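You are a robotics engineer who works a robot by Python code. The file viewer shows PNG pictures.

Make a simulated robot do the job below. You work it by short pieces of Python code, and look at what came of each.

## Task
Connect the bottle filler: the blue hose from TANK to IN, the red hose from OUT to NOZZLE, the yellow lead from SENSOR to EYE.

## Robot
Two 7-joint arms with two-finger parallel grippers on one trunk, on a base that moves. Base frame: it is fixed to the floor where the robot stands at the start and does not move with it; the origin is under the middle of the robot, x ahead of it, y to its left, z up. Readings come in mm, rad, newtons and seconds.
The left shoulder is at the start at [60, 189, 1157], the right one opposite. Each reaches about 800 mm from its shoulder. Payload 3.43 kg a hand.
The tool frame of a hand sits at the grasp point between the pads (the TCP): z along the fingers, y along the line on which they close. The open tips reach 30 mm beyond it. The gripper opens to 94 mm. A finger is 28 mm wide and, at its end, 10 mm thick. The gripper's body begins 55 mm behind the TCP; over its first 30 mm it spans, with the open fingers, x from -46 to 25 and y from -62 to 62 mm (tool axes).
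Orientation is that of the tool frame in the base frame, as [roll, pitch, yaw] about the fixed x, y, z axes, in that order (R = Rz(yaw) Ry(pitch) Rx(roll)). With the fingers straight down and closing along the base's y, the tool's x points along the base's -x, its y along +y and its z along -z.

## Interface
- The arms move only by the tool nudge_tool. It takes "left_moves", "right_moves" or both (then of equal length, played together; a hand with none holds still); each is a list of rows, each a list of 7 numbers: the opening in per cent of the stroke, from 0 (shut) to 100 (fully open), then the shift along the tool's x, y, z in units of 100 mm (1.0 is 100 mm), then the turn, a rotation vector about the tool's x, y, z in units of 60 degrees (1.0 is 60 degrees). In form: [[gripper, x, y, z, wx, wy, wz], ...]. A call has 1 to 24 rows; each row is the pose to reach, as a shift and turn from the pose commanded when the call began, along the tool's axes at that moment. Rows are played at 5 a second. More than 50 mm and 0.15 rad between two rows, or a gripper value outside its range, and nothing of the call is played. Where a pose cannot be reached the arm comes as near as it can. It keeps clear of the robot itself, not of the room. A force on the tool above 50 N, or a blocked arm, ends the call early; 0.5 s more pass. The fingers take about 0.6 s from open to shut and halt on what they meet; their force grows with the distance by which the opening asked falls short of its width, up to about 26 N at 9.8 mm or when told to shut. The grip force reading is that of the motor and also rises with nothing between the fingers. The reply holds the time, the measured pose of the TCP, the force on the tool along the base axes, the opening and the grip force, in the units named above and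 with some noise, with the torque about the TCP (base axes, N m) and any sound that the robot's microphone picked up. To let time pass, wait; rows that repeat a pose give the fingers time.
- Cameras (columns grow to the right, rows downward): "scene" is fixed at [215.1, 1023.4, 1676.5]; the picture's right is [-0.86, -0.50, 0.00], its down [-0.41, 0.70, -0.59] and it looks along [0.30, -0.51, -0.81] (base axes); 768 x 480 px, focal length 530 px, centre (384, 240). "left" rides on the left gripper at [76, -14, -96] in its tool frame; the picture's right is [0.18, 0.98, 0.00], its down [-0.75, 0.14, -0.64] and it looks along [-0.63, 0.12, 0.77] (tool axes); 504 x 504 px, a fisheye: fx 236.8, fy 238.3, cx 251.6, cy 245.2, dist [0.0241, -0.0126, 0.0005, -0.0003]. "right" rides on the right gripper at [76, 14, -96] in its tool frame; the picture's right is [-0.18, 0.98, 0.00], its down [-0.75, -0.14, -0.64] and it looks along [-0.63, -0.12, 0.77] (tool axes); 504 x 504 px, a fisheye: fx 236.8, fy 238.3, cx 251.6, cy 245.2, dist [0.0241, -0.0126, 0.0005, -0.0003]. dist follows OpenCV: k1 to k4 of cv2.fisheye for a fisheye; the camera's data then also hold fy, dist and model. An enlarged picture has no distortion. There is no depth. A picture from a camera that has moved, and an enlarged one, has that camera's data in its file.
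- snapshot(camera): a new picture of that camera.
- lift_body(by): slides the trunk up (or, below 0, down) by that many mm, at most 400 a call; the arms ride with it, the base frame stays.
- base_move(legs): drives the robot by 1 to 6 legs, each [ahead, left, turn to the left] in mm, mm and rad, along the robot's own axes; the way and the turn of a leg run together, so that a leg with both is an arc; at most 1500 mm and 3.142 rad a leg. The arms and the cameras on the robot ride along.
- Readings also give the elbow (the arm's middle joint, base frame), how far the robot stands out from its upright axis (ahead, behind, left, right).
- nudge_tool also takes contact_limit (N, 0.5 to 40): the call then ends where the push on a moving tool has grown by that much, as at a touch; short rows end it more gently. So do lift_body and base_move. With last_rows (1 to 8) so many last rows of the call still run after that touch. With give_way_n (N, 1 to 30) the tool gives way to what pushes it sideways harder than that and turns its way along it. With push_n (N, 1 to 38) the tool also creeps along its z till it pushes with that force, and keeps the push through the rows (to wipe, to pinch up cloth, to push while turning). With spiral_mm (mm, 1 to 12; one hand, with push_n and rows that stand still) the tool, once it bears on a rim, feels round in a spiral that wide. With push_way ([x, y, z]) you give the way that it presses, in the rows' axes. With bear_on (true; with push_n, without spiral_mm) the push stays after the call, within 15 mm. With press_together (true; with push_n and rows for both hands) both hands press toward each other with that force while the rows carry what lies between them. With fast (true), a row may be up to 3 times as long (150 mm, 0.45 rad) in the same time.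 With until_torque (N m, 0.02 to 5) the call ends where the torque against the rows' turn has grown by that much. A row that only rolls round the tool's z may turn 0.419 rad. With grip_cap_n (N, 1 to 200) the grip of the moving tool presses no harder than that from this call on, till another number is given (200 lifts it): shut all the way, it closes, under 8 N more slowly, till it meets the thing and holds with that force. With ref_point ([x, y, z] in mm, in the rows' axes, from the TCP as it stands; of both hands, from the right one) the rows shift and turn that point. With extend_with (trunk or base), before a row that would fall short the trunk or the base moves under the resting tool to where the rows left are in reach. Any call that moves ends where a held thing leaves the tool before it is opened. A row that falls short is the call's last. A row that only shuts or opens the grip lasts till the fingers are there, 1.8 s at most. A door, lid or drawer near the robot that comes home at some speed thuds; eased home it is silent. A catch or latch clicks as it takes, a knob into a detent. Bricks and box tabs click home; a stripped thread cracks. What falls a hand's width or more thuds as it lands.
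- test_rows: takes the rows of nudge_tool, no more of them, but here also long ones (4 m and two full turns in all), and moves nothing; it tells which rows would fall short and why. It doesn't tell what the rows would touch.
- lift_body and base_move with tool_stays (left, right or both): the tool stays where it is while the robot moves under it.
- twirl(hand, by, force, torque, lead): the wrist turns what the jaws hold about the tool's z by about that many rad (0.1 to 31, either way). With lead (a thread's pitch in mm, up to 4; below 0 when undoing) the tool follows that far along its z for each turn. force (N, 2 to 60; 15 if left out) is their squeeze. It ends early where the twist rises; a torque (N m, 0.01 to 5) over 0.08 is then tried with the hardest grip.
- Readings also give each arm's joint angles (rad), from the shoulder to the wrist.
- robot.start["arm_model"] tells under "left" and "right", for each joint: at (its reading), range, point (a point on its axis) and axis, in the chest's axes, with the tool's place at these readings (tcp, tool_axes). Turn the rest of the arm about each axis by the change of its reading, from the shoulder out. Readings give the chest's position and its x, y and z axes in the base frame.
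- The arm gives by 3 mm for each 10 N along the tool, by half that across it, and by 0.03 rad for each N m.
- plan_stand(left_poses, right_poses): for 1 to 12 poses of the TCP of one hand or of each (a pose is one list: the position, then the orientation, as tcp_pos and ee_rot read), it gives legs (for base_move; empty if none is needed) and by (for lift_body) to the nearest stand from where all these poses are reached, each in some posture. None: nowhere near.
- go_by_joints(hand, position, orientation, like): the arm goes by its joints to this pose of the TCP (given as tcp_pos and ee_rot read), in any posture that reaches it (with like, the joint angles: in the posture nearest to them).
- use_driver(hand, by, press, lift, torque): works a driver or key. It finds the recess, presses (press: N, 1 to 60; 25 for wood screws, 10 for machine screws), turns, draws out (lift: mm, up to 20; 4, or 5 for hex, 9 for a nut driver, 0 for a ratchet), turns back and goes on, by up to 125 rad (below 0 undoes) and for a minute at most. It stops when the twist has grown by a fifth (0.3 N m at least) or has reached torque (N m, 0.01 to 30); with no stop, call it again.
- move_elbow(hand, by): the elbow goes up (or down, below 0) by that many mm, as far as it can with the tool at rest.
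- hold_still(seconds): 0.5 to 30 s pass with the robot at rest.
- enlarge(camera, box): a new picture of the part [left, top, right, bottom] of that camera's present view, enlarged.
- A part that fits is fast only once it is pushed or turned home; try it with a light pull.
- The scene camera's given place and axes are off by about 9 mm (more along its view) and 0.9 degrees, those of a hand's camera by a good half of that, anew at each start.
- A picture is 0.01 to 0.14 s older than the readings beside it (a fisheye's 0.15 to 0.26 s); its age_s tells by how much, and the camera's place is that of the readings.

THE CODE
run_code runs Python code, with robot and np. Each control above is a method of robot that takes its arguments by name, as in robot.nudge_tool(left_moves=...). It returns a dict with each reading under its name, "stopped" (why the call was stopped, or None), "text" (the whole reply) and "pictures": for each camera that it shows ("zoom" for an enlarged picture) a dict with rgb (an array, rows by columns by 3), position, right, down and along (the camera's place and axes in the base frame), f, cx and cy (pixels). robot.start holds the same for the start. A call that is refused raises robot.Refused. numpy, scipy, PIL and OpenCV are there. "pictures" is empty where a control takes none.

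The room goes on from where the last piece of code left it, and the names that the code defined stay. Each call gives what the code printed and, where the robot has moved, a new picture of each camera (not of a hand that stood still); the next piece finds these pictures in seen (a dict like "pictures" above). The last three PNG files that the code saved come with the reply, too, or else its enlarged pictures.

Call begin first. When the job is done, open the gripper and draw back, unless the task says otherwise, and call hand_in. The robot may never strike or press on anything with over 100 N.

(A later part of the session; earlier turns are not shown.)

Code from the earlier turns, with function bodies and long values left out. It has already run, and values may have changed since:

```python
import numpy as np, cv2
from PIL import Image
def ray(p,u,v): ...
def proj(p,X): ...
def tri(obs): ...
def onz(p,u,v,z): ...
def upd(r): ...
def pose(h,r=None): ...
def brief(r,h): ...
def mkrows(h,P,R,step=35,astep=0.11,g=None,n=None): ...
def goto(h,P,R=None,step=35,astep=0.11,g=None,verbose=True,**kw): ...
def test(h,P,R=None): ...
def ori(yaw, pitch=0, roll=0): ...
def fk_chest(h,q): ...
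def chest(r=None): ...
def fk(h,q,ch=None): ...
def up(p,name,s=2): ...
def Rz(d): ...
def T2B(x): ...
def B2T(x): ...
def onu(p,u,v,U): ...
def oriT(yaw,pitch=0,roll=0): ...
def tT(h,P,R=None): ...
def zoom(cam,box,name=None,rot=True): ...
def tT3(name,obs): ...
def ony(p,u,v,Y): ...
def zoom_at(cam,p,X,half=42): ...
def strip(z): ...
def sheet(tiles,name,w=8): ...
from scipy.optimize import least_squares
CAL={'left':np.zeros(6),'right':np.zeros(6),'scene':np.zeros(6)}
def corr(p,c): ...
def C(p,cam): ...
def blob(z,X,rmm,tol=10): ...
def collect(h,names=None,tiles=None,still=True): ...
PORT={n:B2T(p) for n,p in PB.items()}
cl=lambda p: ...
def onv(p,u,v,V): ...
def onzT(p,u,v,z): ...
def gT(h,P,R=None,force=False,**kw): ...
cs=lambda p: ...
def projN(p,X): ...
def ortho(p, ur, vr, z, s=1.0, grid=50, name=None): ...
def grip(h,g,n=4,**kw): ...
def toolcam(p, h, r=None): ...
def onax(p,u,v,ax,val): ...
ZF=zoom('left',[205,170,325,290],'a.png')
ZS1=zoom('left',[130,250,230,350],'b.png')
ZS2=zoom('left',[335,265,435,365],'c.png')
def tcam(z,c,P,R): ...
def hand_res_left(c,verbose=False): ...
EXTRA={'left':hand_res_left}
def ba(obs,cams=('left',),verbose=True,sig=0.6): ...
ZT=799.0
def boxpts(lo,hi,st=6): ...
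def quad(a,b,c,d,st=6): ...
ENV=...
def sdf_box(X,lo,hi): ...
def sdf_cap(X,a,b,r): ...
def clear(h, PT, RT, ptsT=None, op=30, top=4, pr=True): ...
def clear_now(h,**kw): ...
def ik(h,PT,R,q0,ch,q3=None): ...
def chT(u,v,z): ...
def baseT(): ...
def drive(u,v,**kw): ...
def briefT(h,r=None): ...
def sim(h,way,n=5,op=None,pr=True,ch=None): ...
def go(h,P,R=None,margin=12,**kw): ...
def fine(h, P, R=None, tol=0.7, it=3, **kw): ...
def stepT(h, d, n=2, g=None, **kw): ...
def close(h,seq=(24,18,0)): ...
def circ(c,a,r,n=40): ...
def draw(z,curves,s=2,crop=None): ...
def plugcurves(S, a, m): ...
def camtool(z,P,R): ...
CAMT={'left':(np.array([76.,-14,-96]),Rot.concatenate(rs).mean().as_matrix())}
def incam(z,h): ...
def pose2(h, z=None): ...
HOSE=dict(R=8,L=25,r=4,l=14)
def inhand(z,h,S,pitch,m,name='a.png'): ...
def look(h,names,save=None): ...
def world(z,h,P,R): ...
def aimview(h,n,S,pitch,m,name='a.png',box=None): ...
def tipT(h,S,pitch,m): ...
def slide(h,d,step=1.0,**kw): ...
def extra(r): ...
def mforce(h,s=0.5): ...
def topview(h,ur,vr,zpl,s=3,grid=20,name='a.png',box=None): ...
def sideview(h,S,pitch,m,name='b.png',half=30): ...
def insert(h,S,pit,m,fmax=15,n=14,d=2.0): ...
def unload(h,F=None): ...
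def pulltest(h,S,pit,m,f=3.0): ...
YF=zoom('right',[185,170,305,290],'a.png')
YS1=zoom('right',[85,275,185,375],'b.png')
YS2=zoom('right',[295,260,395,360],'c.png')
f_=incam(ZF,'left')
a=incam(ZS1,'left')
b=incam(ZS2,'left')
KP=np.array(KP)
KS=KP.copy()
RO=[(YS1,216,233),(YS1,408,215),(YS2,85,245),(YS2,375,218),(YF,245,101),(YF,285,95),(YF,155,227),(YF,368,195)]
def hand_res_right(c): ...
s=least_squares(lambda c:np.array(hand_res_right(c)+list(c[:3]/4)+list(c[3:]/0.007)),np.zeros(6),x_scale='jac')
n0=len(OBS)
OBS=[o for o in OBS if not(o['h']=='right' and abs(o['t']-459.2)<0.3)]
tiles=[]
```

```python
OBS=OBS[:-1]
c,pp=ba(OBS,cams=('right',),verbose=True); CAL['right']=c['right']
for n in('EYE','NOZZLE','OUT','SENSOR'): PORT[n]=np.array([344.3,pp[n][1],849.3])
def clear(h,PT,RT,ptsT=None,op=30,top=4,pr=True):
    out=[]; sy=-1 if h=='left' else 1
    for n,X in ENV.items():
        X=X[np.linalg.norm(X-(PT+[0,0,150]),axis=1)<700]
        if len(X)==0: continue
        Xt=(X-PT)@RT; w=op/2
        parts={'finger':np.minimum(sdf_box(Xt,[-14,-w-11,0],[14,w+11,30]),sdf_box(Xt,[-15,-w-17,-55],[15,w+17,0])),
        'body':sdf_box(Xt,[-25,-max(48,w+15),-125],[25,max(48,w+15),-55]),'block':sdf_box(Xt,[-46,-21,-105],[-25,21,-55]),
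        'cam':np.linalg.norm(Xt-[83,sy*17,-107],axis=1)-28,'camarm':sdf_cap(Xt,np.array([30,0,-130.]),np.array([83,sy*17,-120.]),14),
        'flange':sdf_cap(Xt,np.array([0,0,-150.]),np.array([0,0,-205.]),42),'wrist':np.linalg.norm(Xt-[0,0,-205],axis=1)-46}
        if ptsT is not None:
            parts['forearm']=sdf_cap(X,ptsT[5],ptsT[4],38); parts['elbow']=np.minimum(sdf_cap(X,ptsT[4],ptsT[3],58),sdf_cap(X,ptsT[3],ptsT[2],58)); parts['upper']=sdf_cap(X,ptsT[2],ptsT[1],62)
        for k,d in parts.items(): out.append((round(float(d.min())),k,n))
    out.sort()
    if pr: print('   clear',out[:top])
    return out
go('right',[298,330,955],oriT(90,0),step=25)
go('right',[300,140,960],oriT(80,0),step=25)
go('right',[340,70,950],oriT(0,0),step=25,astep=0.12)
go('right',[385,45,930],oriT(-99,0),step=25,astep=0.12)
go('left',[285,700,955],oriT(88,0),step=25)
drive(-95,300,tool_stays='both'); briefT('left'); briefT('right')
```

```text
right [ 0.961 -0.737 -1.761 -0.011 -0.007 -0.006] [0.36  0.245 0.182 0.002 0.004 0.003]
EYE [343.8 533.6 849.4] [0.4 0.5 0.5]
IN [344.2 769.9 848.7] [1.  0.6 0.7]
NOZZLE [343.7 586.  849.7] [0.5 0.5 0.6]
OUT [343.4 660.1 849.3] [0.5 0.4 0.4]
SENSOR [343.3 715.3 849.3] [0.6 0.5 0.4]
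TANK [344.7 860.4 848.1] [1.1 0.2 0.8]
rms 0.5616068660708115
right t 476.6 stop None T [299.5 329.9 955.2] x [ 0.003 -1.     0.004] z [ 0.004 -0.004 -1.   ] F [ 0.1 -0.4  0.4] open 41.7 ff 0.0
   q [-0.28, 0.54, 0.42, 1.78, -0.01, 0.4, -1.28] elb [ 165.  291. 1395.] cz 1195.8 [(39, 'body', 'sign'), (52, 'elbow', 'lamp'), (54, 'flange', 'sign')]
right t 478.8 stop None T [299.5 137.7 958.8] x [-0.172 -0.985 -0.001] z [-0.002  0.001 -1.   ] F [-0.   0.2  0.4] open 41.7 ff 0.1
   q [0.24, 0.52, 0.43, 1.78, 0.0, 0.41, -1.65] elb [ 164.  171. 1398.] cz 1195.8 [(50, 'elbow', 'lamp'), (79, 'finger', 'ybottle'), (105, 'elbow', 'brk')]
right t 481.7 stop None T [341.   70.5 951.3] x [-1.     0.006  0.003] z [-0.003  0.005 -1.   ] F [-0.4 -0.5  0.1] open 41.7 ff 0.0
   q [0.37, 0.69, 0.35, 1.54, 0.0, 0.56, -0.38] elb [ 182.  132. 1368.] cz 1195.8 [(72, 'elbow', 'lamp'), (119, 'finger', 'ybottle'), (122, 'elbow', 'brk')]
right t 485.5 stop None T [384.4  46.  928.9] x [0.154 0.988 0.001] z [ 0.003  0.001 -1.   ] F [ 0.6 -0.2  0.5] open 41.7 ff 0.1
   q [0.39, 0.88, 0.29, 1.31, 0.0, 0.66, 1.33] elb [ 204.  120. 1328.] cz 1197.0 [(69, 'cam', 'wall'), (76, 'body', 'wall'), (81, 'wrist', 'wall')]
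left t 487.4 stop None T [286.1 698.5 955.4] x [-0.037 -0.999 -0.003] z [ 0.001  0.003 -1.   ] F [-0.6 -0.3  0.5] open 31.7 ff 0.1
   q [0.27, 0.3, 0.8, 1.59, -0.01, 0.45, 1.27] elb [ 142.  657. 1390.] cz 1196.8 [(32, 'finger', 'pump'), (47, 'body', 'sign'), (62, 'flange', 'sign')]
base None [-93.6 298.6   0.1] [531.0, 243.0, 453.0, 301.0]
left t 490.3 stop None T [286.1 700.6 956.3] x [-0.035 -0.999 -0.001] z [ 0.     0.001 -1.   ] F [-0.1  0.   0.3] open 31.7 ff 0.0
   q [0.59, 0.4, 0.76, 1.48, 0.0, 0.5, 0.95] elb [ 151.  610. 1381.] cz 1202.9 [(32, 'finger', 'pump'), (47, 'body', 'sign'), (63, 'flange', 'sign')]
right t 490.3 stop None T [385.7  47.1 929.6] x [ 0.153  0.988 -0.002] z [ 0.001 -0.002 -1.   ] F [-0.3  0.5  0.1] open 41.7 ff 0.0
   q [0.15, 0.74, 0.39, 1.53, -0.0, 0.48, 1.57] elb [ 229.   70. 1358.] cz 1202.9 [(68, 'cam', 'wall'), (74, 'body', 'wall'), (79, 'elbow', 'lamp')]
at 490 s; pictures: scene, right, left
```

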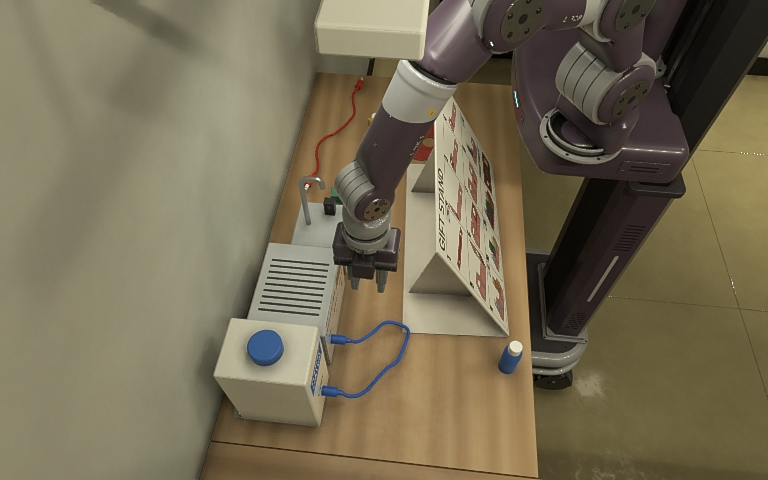

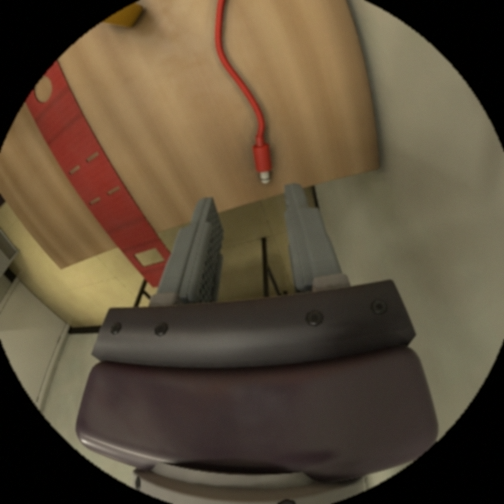

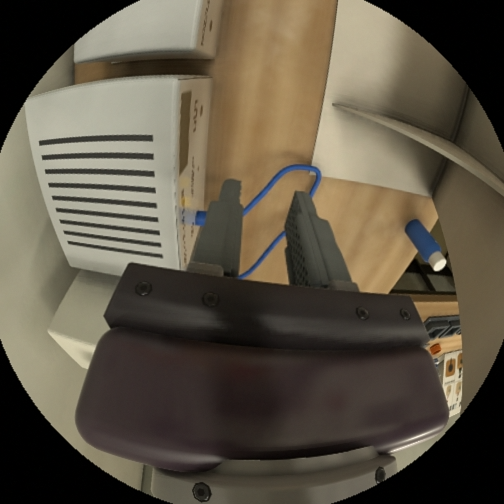

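```python
go('left',[296,420,955],oriT(88,0),step=25)
go('left',[430,380,940],oriT(78,0),step=25,g=58)
go('left',[440,384,885],oriT(78,0),step=15)
go('right',[392,48,880],oriT(-99,0),step=15,g=36)
r=upd(robot.hold_still(seconds=0.5))
zl=topview('left',(410,520),(335,445),ZT+8.5,s=7,grid=10,name='a.png',box=[150,80,330,260])
zr=topview('right',(340,450),(-5,105),ZT+8.5,s=7,grid=10,name='b.png',box=[170,100,330,260])
```

```text
left t 493.1 stop None T [295.2 418.7 954.7] x [-0.033 -0.999 -0.004] z [-0.     0.004 -1.   ] F [ 0.1 -0.4 -0.3] open 31.7 ff 0.0
   q [-0.21, 0.27, 0.83, 1.65, -0.01, 0.39, 1.76] elb [ 163.  445. 1397.] cz 1202.9 [(39, 'body', 'sign'), (52, 'elbow', 'lamp'), (56, 'finger', 'soap')]
left t 494.8 stop None T [430.9 382.3 938.9] x [-0.212 -0.977  0.004] z [-0.002 -0.004 -1.   ] F [ 0.7  1.  -0.1] open 54.7 ff 0.1
   q [-0.22, 0.75, 0.56, 1.11, 0.0, 0.72, 1.58] elb [ 232.  426. 1326.] cz 1202.9 [(28, 'body', 'wall'), (34, 'finger', 'wall'), (34, 'wrist', 'wall')]
left t 496.1 stop None T [440.  381.6 885.2] x [-0.203 -0.979 -0.001] z [ 0.005  0.    -1.   ] F [-0.4  1.6  1.2] open 54.7 ff 0.0
   q [-0.22, 0.92, 0.55, 1.01, 0.0, 0.66, 1.59] elb [ 248.  424. 1282.] cz 1202.9 [(19, 'body', 'wall'), (25, 'finger', 'wall'), (26, 'wrist', 'wall')]
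right t 497.3 stop None T [391.7  48.7 879.7] x [ 0.153  0.988 -0.001] z [ 0.    -0.001 -1.   ] F [ 0.5 -0.9  1. ] open 34.1 ff 0.1
   q [0.14, 0.88, 0.4, 1.43, -0.0, 0.43, 1.58] elb [ 249.   68. 1316.] cz 1202.9 [(62, 'cam', 'wall'), (68, 'body', 'wall'), (73, 'wrist', 'wall')]
at 498 s; pictures: scene, right, left, a.png, b.png
```

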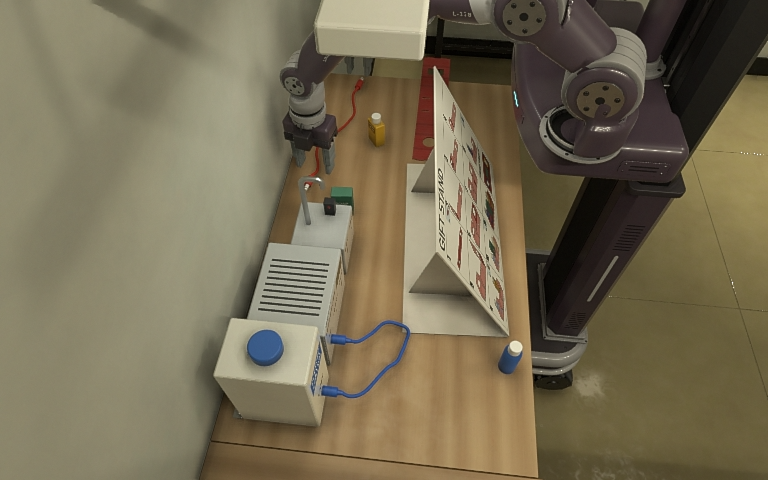

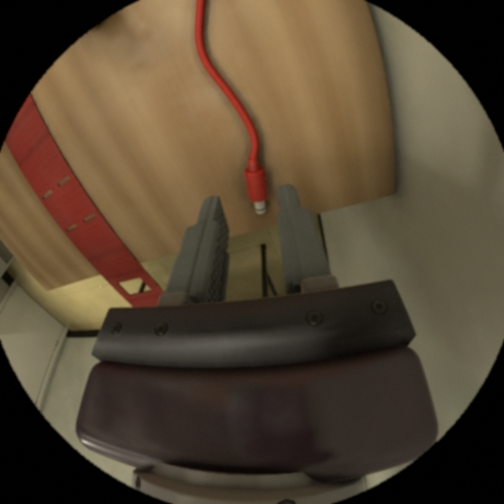

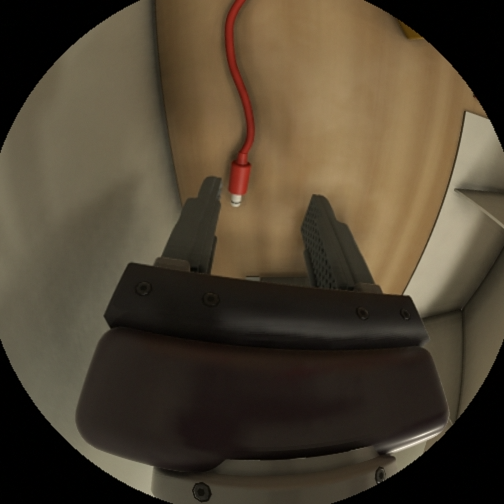

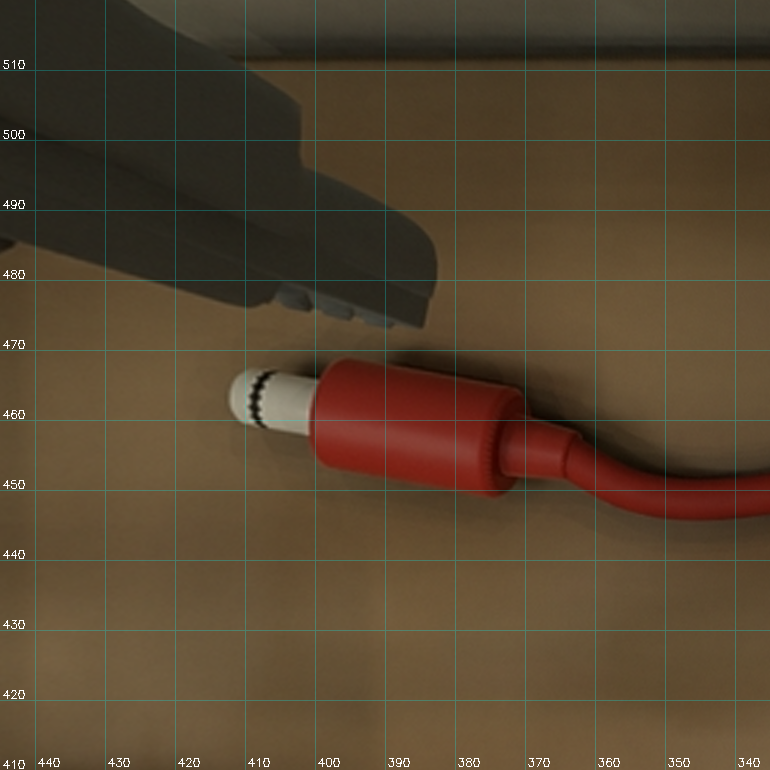

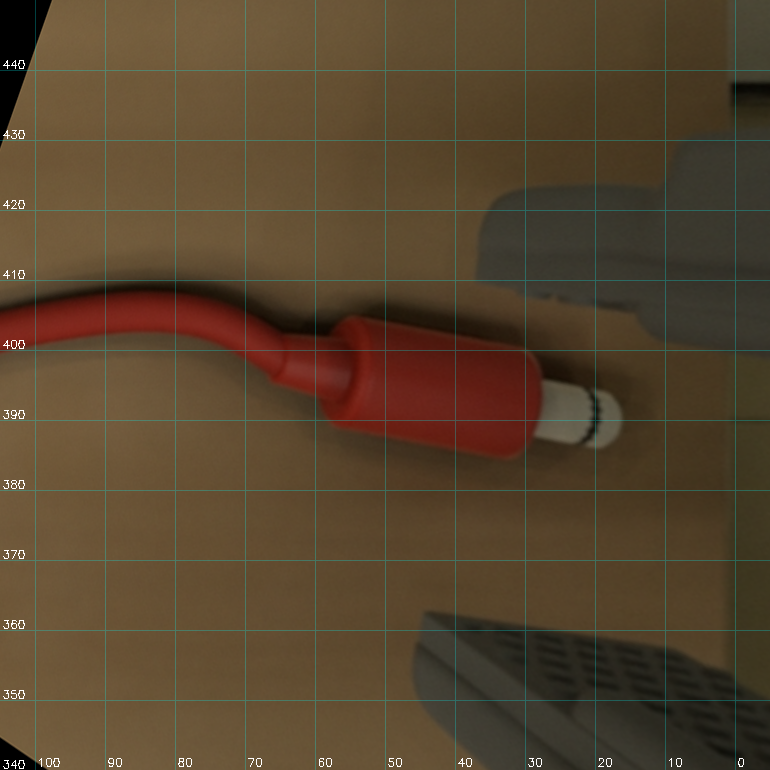

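```python
ENV['wall'][:,0]=514
def lower_touch(h,zstop=832.0):
    for i in range(8):
        z_=B2T(pose2(h)[0])[2]
        if z_<=zstop+0.6: break
        slide(h,[0,0,-min(max(z_-zstop,1),6 if z_>zstop+4 else 2)],step=1.5,contact_limit=5); F=mforce(h)
        if F[2]>1.5: slide(h,[0,0,1.0]); F=mforce(h); break
    print('lowered',B2T(pose2(h)[0]).round(1),F.round(1))
go('left',[450,378.5,848],oriT(80,2),step=12,g=44,margin=8); fine('left',[450,378.5,843],oriT(80,2))
lower_touch('left',832.0)
go('right',[395.7,49.2,848],oriT(-100.5,0),step=12,g=32); fine('right',[395.7,49.2,843],oriT(-100.5,0))
lower_touch('right',831.7)
zl=topview('left',(410,520),(335,445),ZT+8.5,s=7,grid=10,name='a.png',box=[180,130,320,270])
zr=topview('right',(340,450),(-5,105),ZT+8.5,s=7,grid=10,name='b.png',box=[180,130,320,270])
briefT('left');briefT('right')
```

```text
left t 498.9 stop None T [451.4 378.5 848.9] x [-0.171 -0.985 -0.034] z [ 0.004  0.034 -0.999] F [ 0.2 -0.6 -0.3] open 41.4 ff 0.1
   q [-0.24, 1.08, 0.5, 0.89, -0.05, 0.68, 1.67] elb [ 258.  417. 1243.] cz 1202.9 [(11, 'body', 'wall'), (18, 'wrist', 'wall'), (21, 'flange', 'wall')]
left t 500.8 stop None T [449.3 379.4 842.7] x [-0.177 -0.984 -0.037] z [ 0.003  0.037 -0.999] F [-0.2  0.6  0. ] open 41.4 ff 0.0
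   q [-0.24, 1.09, 0.49, 0.88, -0.06, 0.68, 1.68] elb [ 259.  416. 1239.] cz 1202.9 [(13, 'body', 'wall'), (20, 'wrist', 'wall'), (23, 'flange', 'wall')]
lowered [451.1 377.6 831.1] [-0.1  0.3 -0.5]
right t 505.3 stop None T [394.3  48.8 848.5] x [ 0.181  0.983 -0.   ] z [-0.005  0.001 -1.   ] F [-0.3  0.1  0.8] open 29.6 ff 0.0
   q [0.14, 0.97, 0.4, 1.36, 0.0, 0.41, 1.61] elb [ 258.   67. 1289.] cz 1202.9 [(60, 'cam', 'wall'), (67, 'body', 'wall'), (73, 'wrist', 'wall')]
right t 507.3 stop None T [395.4  49.7 842.8] x [ 0.183  0.983 -0.007] z [-0.005 -0.006 -1.   ] F [-0.5  0.3  0.1] open 29.6 ff 0.1
   q [0.14, 0.99, 0.4, 1.35, -0.02, 0.4, 1.63] elb [ 260.   68. 1283.] cz 1202.9 [(58, 'cam', 'wall'), (66, 'body', 'wall'), (72, 'camarm', 'wall')]
lowered [395.6  50.6 831. ] [-0.2 -0.4  0. ]
left t 511.6 stop None T [450.8 377.7 830.6] x [-0.177 -0.984 -0.037] z [ 0.003  0.037 -0.999] F [-0.3  0.6 -0.6] open 41.4 ff 0.1
   q [-0.24, 1.13, 0.48, 0.86, -0.06, 0.67, 1.68] elb [ 260.  416. 1229.] cz 1202.9 [(12, 'body', 'wall'), (18, 'wrist', 'wall'), (22, 'flange', 'wall')]
right t 511.6 stop None T [395.1  49.8 831. ] x [ 0.182  0.983 -0.007] z [-0.005 -0.006 -1.   ] F [ 0.1 -0.   0.5] open 29.6 ff 0.1
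   q [0.14, 1.02, 0.4, 1.32, -0.02, 0.39, 1.64] elb [ 263.   68. 1273.] cz 1202.9 [(59, 'cam', 'wall'), (67, 'body', 'wall'), (72, 'wrist', 'wall')]
at 512 s; pictures: scene, right, left, a.png, b.png
```

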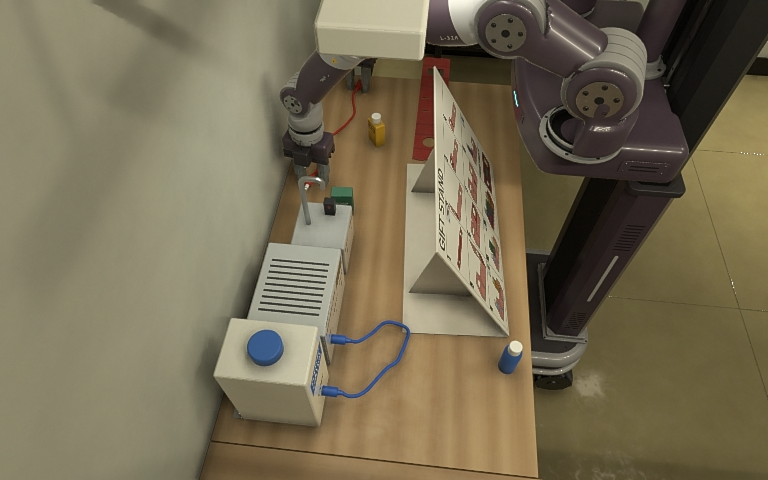

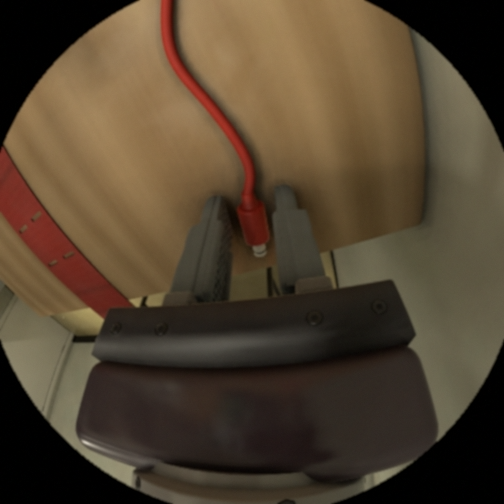

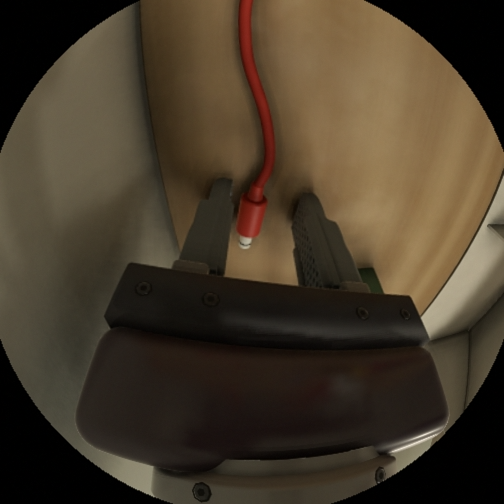

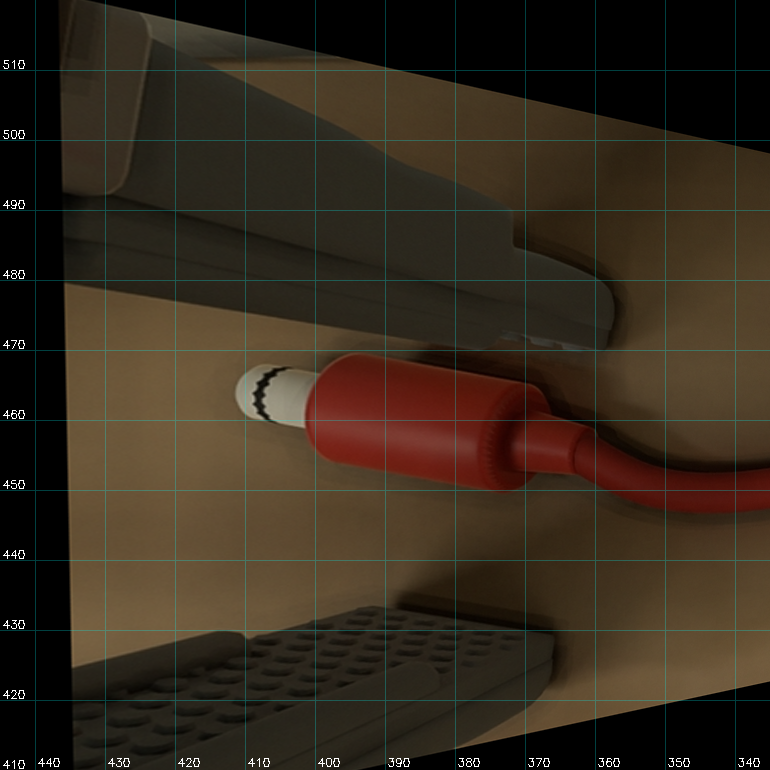

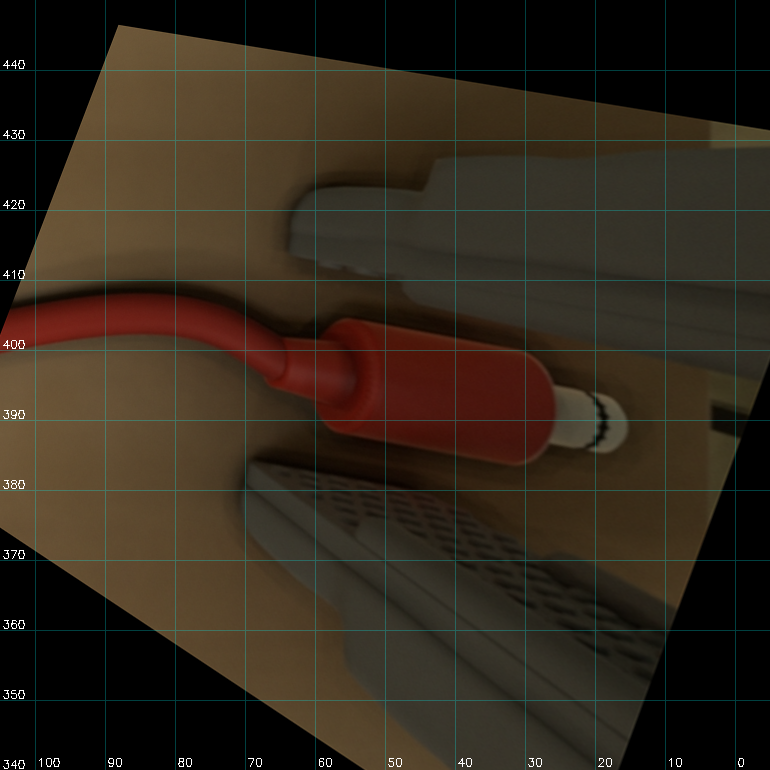

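```python
close('left',(34,26,18,0)); close('right',(22,0))
PGL=pose2('left'); PGR=pose2('right'); print(B2T(PGL[0]),B2T(PGR[0]))
def go2(PL,RL,PR_,RR,step=15,astep=0.08,margin=12,**kw):
    for h,P,R in(('left',PL,RL),('right',PR_,RR)):
        m=sim(h,[(P,R)],pr=False,n=4)
        if m<margin: sim(h,[(P,R)]); raise RuntimeError('clearance %s %s'%(h,m))
    n=max(len(mkrows('left',T2B(PL),RL,step,astep)),len(mkrows('right',T2B(PR_),RR,step,astep))); n=min(n,24)
    fl=lambda rows:[[float(x) for x in rr] for rr in rows]
    a=dict(left_moves=fl(mkrows('left',T2B(PL),RL,n=n)),right_moves=fl(mkrows('right',T2B(PR_),RR,n=n)))
    t=robot.test_rows(**a)['text']
    if 'fall short' in t: raise RuntimeError(t)
    r=upd(robot.nudge_tool(**a,**kw)); extra(r); briefT('left'); briefT('right')
    if r['stopped']: raise RuntimeError(r['stopped'])
    return r
go2([442,372,870],oriT(80,2),[392,56,870],oriT(-100.5,0),step=8,margin=8)
r=upd(robot.hold_still(seconds=0.5))
ZL=zoom('left',[200,150,330,280]); ZR=zoom('right',[185,155,315,285])
SHL=np.array([-17.5,0.2,23.5]); PITL=2.1; SHR=np.array([-19.5,0,23.0]); PITR=0.4
Image.fromarray(np.hstack([inhand(ZL,'left',SHL,PITL,HOSE),inhand(ZR,'right',SHR,PITR,HOSE)])).save('a.png')
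```

```text
F [ 0.009  0.304 -0.33 ]
left t 515.2 stop None T [451.  379.5 830.9] x [-0.18  -0.983 -0.033] z [ 0.009  0.032 -0.999] F [-0.3 -0.9  0.6] open 14.5 ff 25.9
   q [-0.24, 1.12, 0.49, 0.86, -0.05, 0.66, 1.67] elb [ 260.  416. 1230.] cz 1202.9 [(12, 'body', 'wall'), (19, 'wrist', 'wall'), (23, 'flange', 'wall')]
F [-0.081  0.181 -0.03 ]
right t 517.4 stop None T [394.7  49.7 830.9] x [ 0.183  0.983 -0.006] z [ 0.    -0.006 -1.   ] F [-0.3  0.1  0.8] open 14.9 ff 26.1
   q [0.14, 1.02, 0.41, 1.33, -0.01, 0.38, 1.63] elb [ 262.   68. 1274.] cz 1202.9 [(60, 'cam', 'wall'), (68, 'body', 'wall'), (73, 'wrist', 'wall')]
[450.29  378.077 832.137] [394.877  50.463 830.957]
left t 518.8 stop None T [442.1 372.2 871. ] x [-0.171 -0.985 -0.033] z [ 0.006  0.032 -0.999] F [0.7 0.2 0.6] open 14.5 ff 26.0
   q [-0.25, 0.98, 0.53, 0.97, -0.06, 0.66, 1.7] elb [ 251.  414. 1267.] cz 1202.9 [(22, 'body', 'wall'), (28, 'wrist', 'wall'), (31, 'flange', 'wall')]
right t 518.8 stop None T [392.8  56.1 869.8] x [ 0.183  0.983 -0.   ] z [-0.007  0.001 -1.   ] F [-0.  -0.8 -0.3] open 14.9 ff 25.5
   q [0.13, 0.91, 0.4, 1.41, 0.0, 0.43, 1.62] elb [ 253.   72. 1307.] cz 1202.9 [(61, 'cam', 'wall'), (69, 'body', 'wall'), (74, 'wrist', 'wall')]
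at 519 s; pictures: scene, right, left, a.png
```

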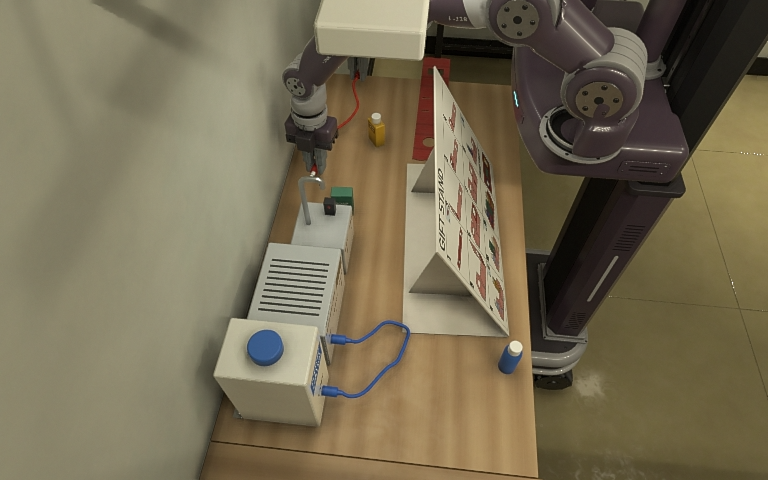

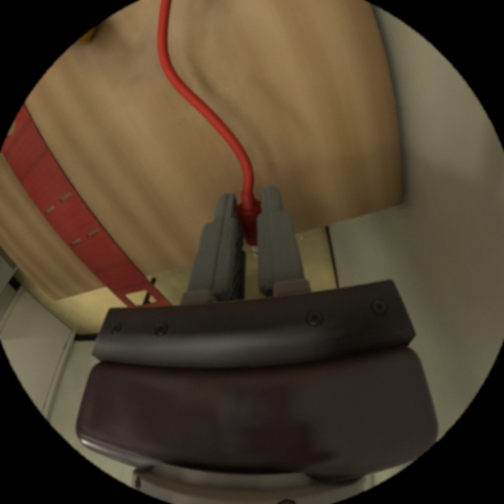

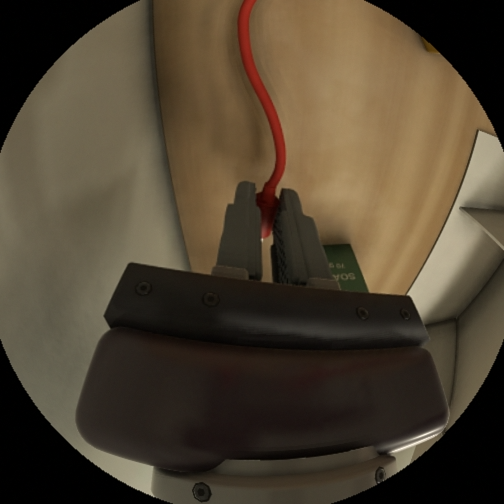

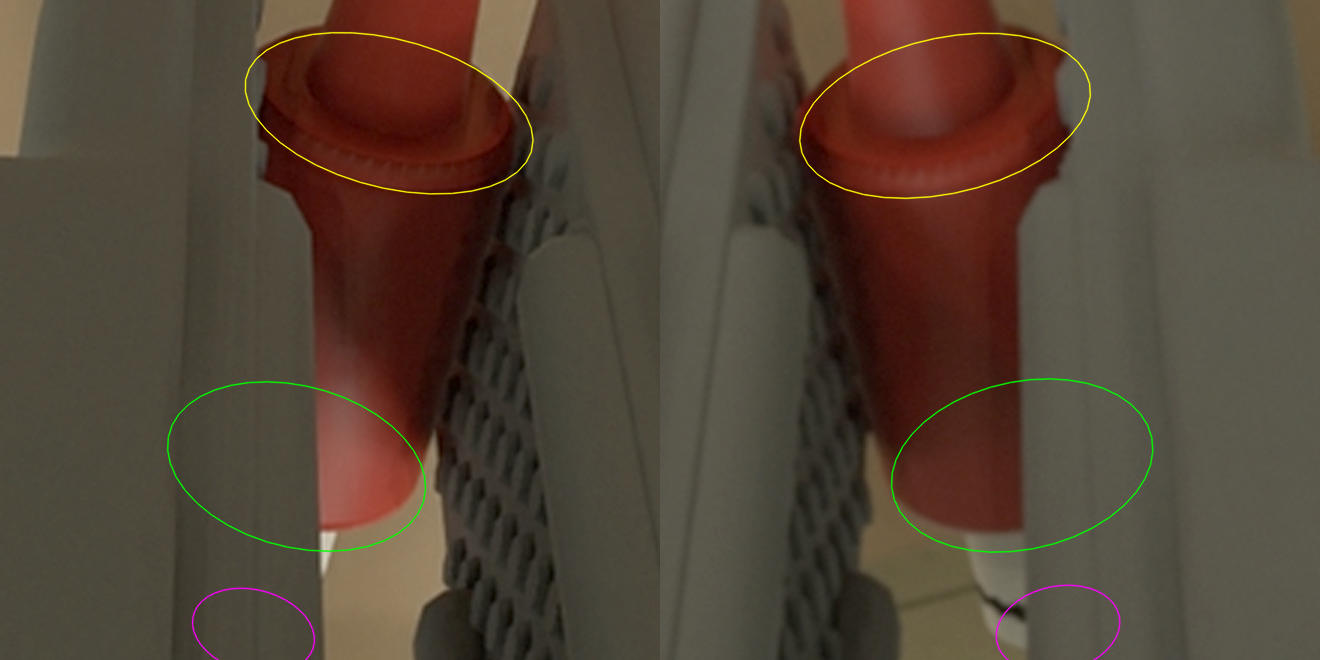

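```python
SHL=np.array([-16.0,0.1,23.7]); SHR=np.array([-18.0,-0.2,23.2])
go2([425,378,965],oriT(85,2),[405,50,965],oriT(-95,0),step=12)
r=upd(robot.hold_still(seconds=0.5))
z=zoom('scene',[290,40,450,180],'a.png')
```

```text
left t 521.5 stop None T [425.  377.9 964.9] x [-0.087 -0.996 -0.037] z [ 0.004  0.037 -0.999] F [ 0.3 -0.   0.4] open 14.5 ff 25.8
   q [-0.25, 0.69, 0.55, 1.16, -0.05, 0.75, 1.78] elb [ 221.  422. 1345.] cz 1202.9 [(39, 'body', 'wall'), (44, 'wrist', 'wall'), (48, 'flange', 'wall')]
right t 521.5 stop None T [403.2  49.6 965.1] x [ 0.089  0.996 -0.004] z [ 0.002 -0.004 -1.   ] F [ 0.3 -0.1 -0.3] open 14.9 ff 26.2
   q [0.13, 0.7, 0.34, 1.49, -0.01, 0.6, 1.53] elb [ 222.   74. 1373.] cz 1202.9 [(59, 'cam', 'wall'), (61, 'body', 'wall'), (63, 'elbow', 'lamp')]
at 522 s; pictures: scene, right, left, a.png
```

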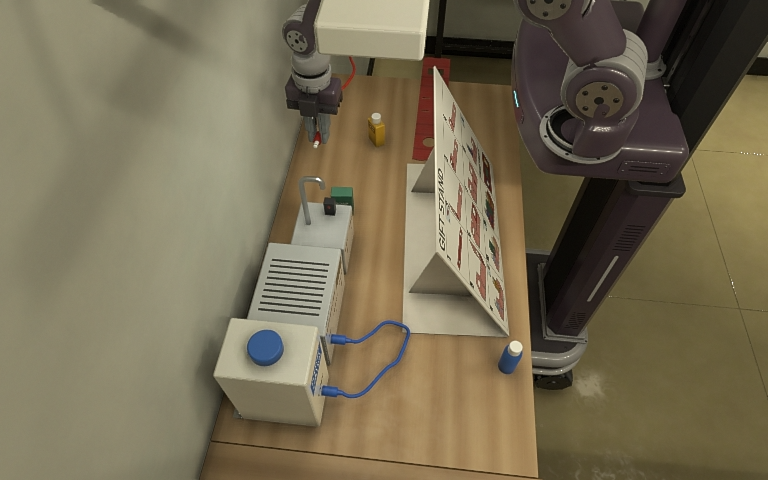

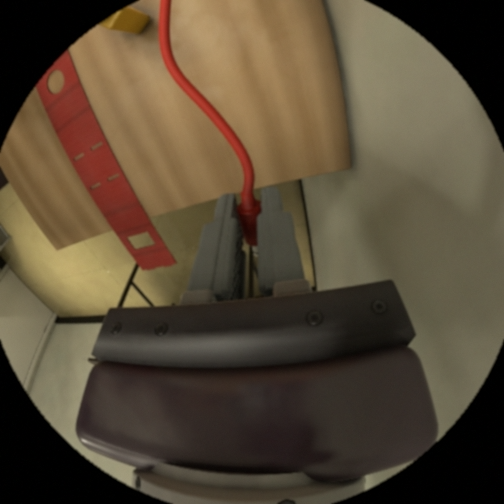

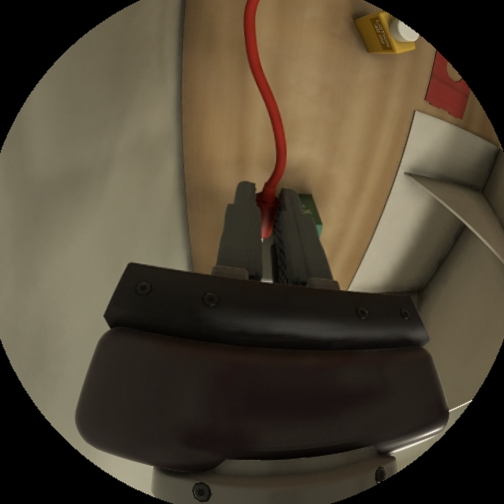

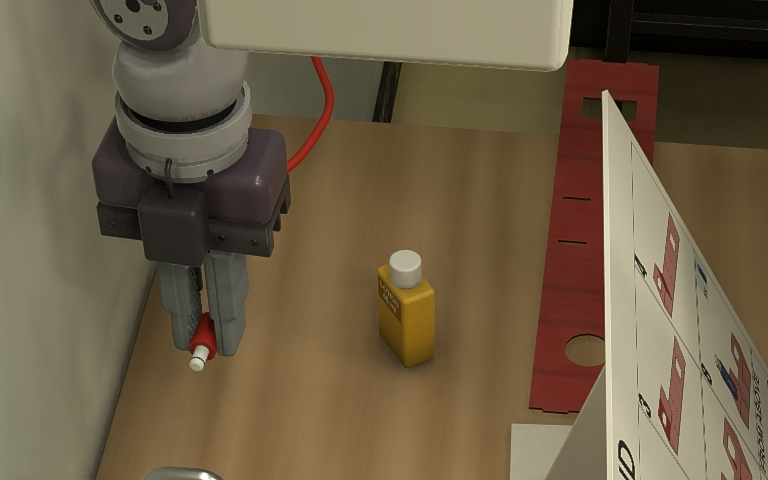

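```python
go2([300,385,965],oriT(88,2),[300,57,965],oriT(-92,0),step=12)
go2([292,560,950],oriT(88,2),[298,240,962],oriT(-90,0),step=15)
r=upd(robot.hold_still(seconds=0.5))
sim('left',[([295,650,885],oriT(80,2)),([298,650,880],oriT(40,2)),([298,650,876],oriT(0,2))])
sim('right',[([294,350,900],oriT(-90,0)),([292,375,885],oriT(-90,0))])
```

```text
left t 524.6 stop None T [298.1 385.5 964.4] x [-0.035 -0.999 -0.039] z [ 0.002  0.039 -0.999] F [ 0.2 -0.5  0. ] open 14.5 ff 25.7
   q [-0.32, 0.29, 0.79, 1.62, -0.09, 0.45, 1.94] elb [ 158.  424. 1400.] cz 1203.3 [(40, 'body', 'sign'), (52, 'elbow', 'lamp'), (60, 'flange', 'sign')]
right t 524.6 stop None T [301.1  56.1 965.1] x [0.036 0.999 0.008] z [ 0.008  0.008 -1.   ] F [ 0.4  0.2 -0.6] open 14.9 ff 26.2
   q [0.16, 0.43, 0.51, 1.86, 0.02, 0.34, 1.42] elb [ 177.   75. 1414.] cz 1203.3 [(32, 'elbow', 'lamp'), (113, 'forearm', 'lamp'), (126, 'elbow', 'brk')]
left t 528.4 stop None T [292.7 559.6 951. ] x [-0.033 -0.999 -0.036] z [-0.001  0.036 -0.999] F [ 0.2  0.  -0.2] open 14.5 ff 26.2
   q [0.19, 0.29, 0.81, 1.68, -0.1, 0.36, 1.44] elb [ 166.  526. 1397.] cz 1204.1 [(33, 'body', 'faucet'), (44, 'finger', 'nozz'), (45, 'body', 'sign')]
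right t 528.4 stop None T [298.7 241.8 961.9] x [ 0.     1.    -0.002] z [-0.003 -0.002 -1.   ] F [-0.5 -0.2 -0.2] open 14.9 ff 26.1
   q [-0.38, 0.48, 0.49, 1.79, -0.01, 0.38, 1.96] elb [ 174.  193. 1407.] cz 1204.1 [(38, 'elbow', 'lamp'), (45, 'body', 'sign'), (50, 'finger', 'ybottle')]
 sim [295. 650. 885.] [0.44, 0.56, 0.8, 1.48, -0.1, 0.29, 1.05] 0.0 [(21, 'body', 'pump'), (23, 'finger', 'pump'), (29, 'finger', 'nozz')]
 sim [298. 650. 880.] [0.45, 0.59, 0.77, 1.49, -0.03, 0.25, 0.28] 0.0 [(17, 'body', 'pump'), (18, 'block', 'pump'), (19, 'finger', 'pump')]
 sim [298. 650. 876.] [0.47, 0.6, 0.79, 1.47, 0.06, 0.26, -0.53] 0.0 [(11, 'cam', 'gus1'), (14, 'block', 'pump'), (17, 'body', 'pump')]
 sim [294. 350. 900.] [-0.63, 0.76, 0.46, 1.53, -0.0, 0.39, 2.2] 0.0 [(27, 'finger', 'ybottle'), (36, 'body', 'sign'), (42, 'flange', 'sign')]
 sim [292. 375. 885.] [-0.68, 0.84, 0.44, 1.46, -0.0, 0.41, 2.26] 0.0 [(41, 'wrist', 'sign'), (42, 'flange', 'sign'), (44, 'body', 'gus2')]
at 529 s; pictures: scene, right, left
```

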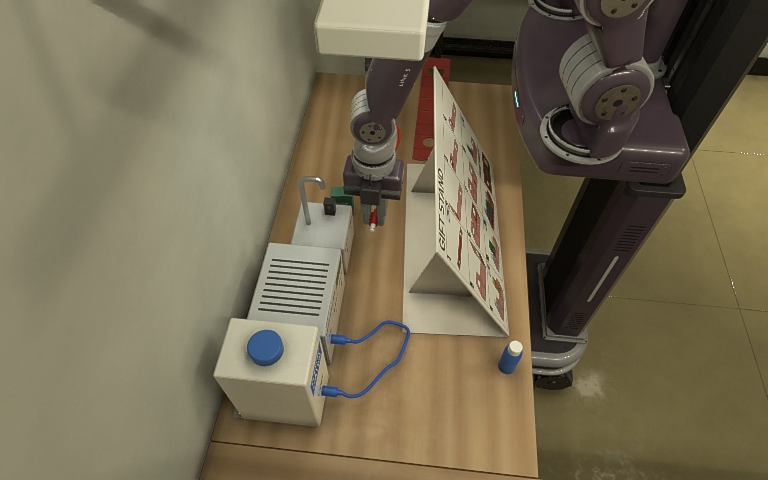

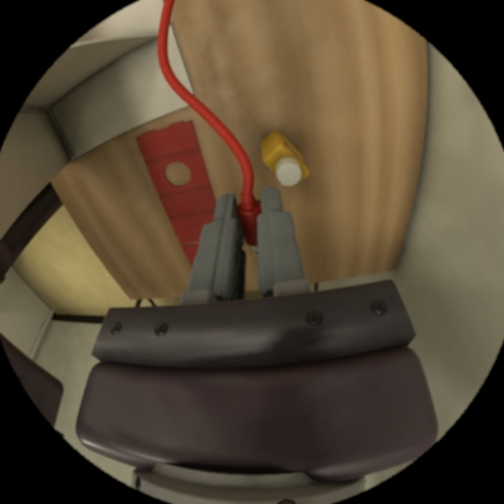

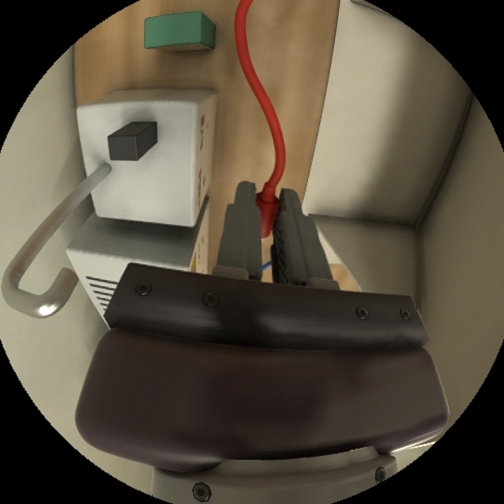

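```python
go2([295,650,892],oriT(78,2),[294,345,920],oriT(-90,0),step=12)
go2([299,652,882],oriT(40,2),[291,372,892],oriT(-90,0),step=12)
go2([303,650,875],oriT(0,PITL),[289,388,885],oriT(-90,0),step=12)
print(mforce('left'),mforce('right'))
zz=aimview('left','OUT',SHL,PITL,HOSE)
```

```text
left t 531.6 stop None T [295.4 648.8 889.8] x [-0.21  -0.977 -0.035] z [ 0.008  0.034 -0.999] F [-0.1  0.4  0. ] open 14.5 ff 25.6
   q [0.44, 0.54, 0.79, 1.49, -0.1, 0.29, 1.02] elb [ 187.  592. 1343.] cz 1203.1 [(22, 'finger', 'pump'), (26, 'body', 'pump'), (33, 'finger', 'nozz')]
right t 531.6 stop None T [292.  345.1 919.5] x [ 0.     1.    -0.004] z [-0.003 -0.004 -1.   ] F [-0.2 -0.7  0.6] open 14.9 ff 26.4
   q [-0.62, 0.69, 0.46, 1.57, -0.01, 0.42, 2.2] elb [ 177.  263. 1358.] cz 1203.1 [(39, 'body', 'sign'), (41, 'flange', 'sign'), (54, 'body', 'gus2')]
left t 534.3 stop None T [299.3 651.9 881.2] x [-0.766 -0.642 -0.031] z [ 0.026  0.017 -1.   ] F [ 0.   0.8 -0.2] open 14.5 ff 25.5
   q [0.45, 0.58, 0.77, 1.49, -0.02, 0.27, 0.26] elb [ 191.  599. 1337.] cz 1203.1 [(18, 'body', 'pump'), (18, 'finger', 'pump'), (19, 'block', 'pump')]
right t 534.3 stop None T [292.2 371.  891.1] x [0.001 1.    0.005] z [ 0.006  0.005 -1.   ] F [-0.1 -1.3 -0.7] open 14.9 ff 26.2
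   q [-0.67, 0.8, 0.45, 1.48, -0.0, 0.4, 2.24] elb [ 181.  283. 1331.] cz 1203.1 [(41, 'flange', 'sign'), (42, 'wrist', 'sign'), (46, 'body', 'gus2')]
left t 536.5 stop None T [301.8 651.7 877.2] x [-0.999 -0.004 -0.042] z [ 0.042  0.005 -0.999] F [ 0.3  0.5 -0.3] open 14.5 ff 26.3
   q [0.46, 0.6, 0.77, 1.48, 0.06, 0.25, -0.5] elb [ 192.  600. 1332.] cz 1203.1 [(14, 'cam', 'gus1'), (15, 'block', 'pump'), (24, 'body', 'pump')]
right t 536.5 stop None T [287.8 388.6 885.2] x [-0.001  1.     0.001] z [-0.004  0.001 -1.   ] F [-0.1  0.  -0.5] open 14.9 ff 25.9
   q [-0.71, 0.84, 0.44, 1.44, 0.0, 0.43, 2.27] elb [ 178.  294. 1323.] cz 1203.1 [(39, 'flange', 'sign'), (39, 'wrist', 'sign'), (41, 'body', 'gus2')]
[-0.115  0.583 -0.17 ] [ 0.182 -0.558 -0.58 ]
tip [333.1 652.4 854.1] port-tip [11.2  7.7 -4.8] axis [1.    0.007 0.005]
at 538 s; pictures: scene, right, left, a.png
```

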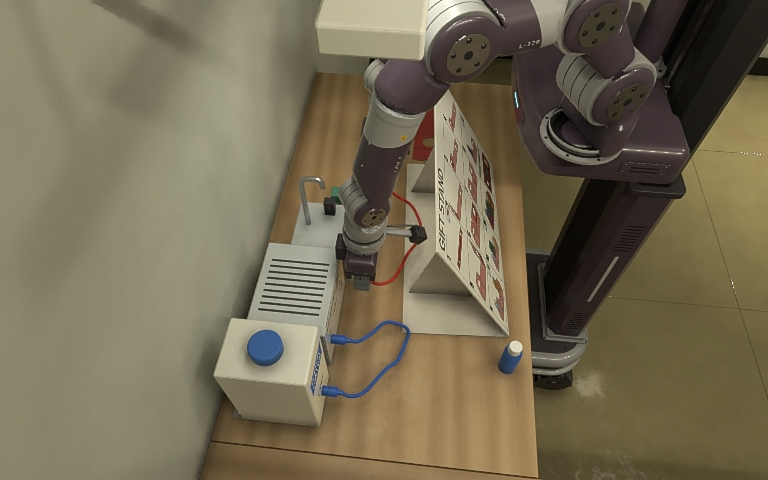

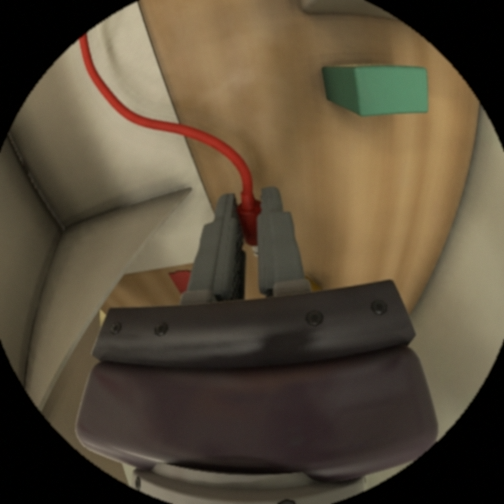

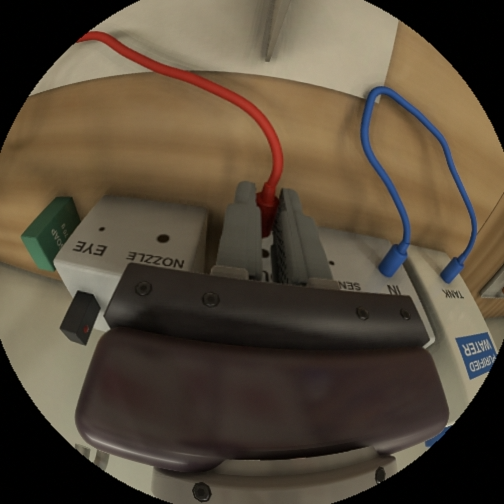

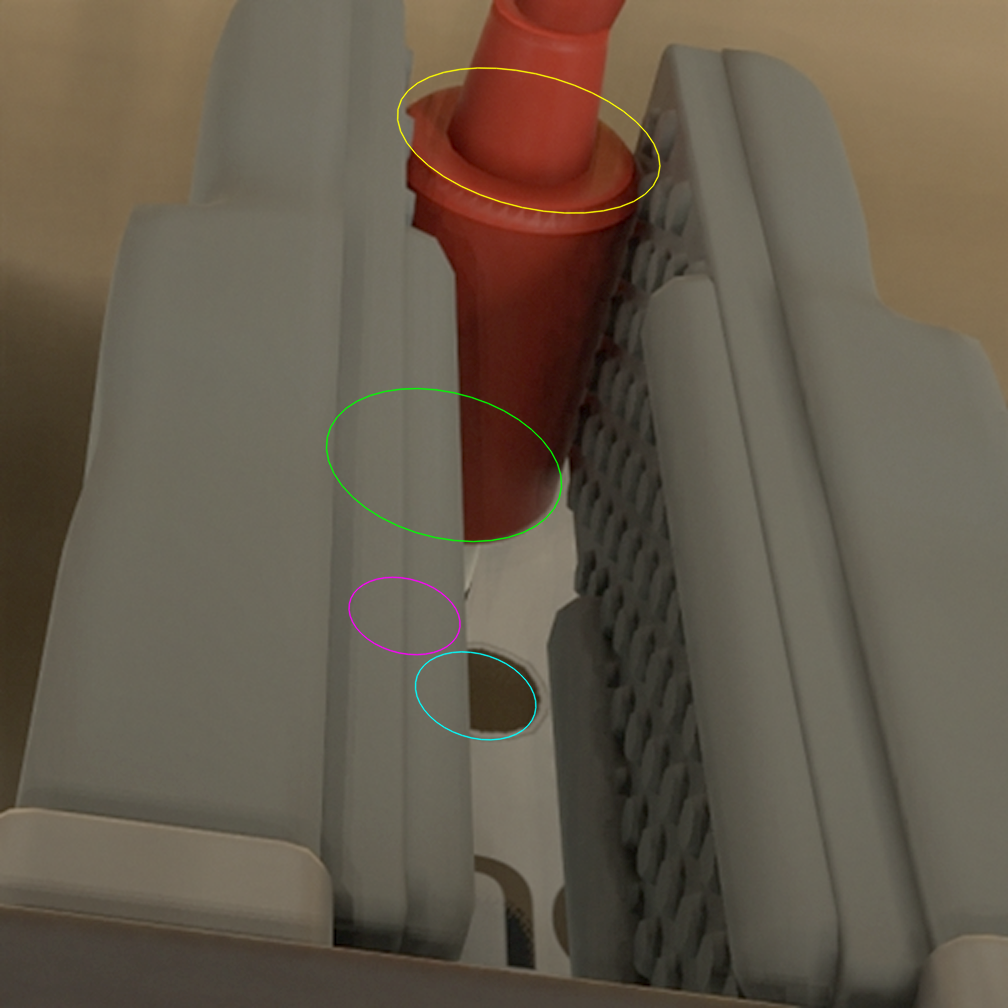

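```python
SHL=np.array([-16.5,0.1,23.7])
stepT('left',[5.5,8.2,-5.0]); print(mforce('left'), tipT('left',SHL,PITL,HOSE).round(1))
F=insert('left',SHL,PITL,HOSE)
zz=aimview('left','OUT',SHL,PITL,HOSE); z=sideview('left',SHL,PITL,HOSE); Image.fromarray(z['rgb']).save('b.png')
```

```text
[-0.019  0.362 -0.07 ] [339.2 660.9 848.7]
[341.4 660.1 848.7] [ 0.4  0.3 -0.2]
[342.3 659.9 848.7] [-2.6  0.8  0.3]
[342.4 660.  848.7] [-6.7  1.5  1.4]
on the rim?
left t 542.9 stop None T [310.7 659.2 872.2] x [-0.999 -0.001 -0.032] z [ 0.032  0.003 -0.999] F [-6.8  1.4  1.3] open 14.5 ff 25.8
   q [0.46, 0.66, 0.74, 1.42, 0.04, 0.3, -0.5] elb [ 198.  605. 1321.] cz 1201.9 [(9, 'block', 'pump'), (14, 'body', 'pump'), (19, 'finger', 'pump')]
tip [342.4 660.  848.7] port-tip [1.9 0.2 0.6] axis [ 1.     0.001 -0.006]
at 543 s; pictures: scene, left, a.png, b.png
```

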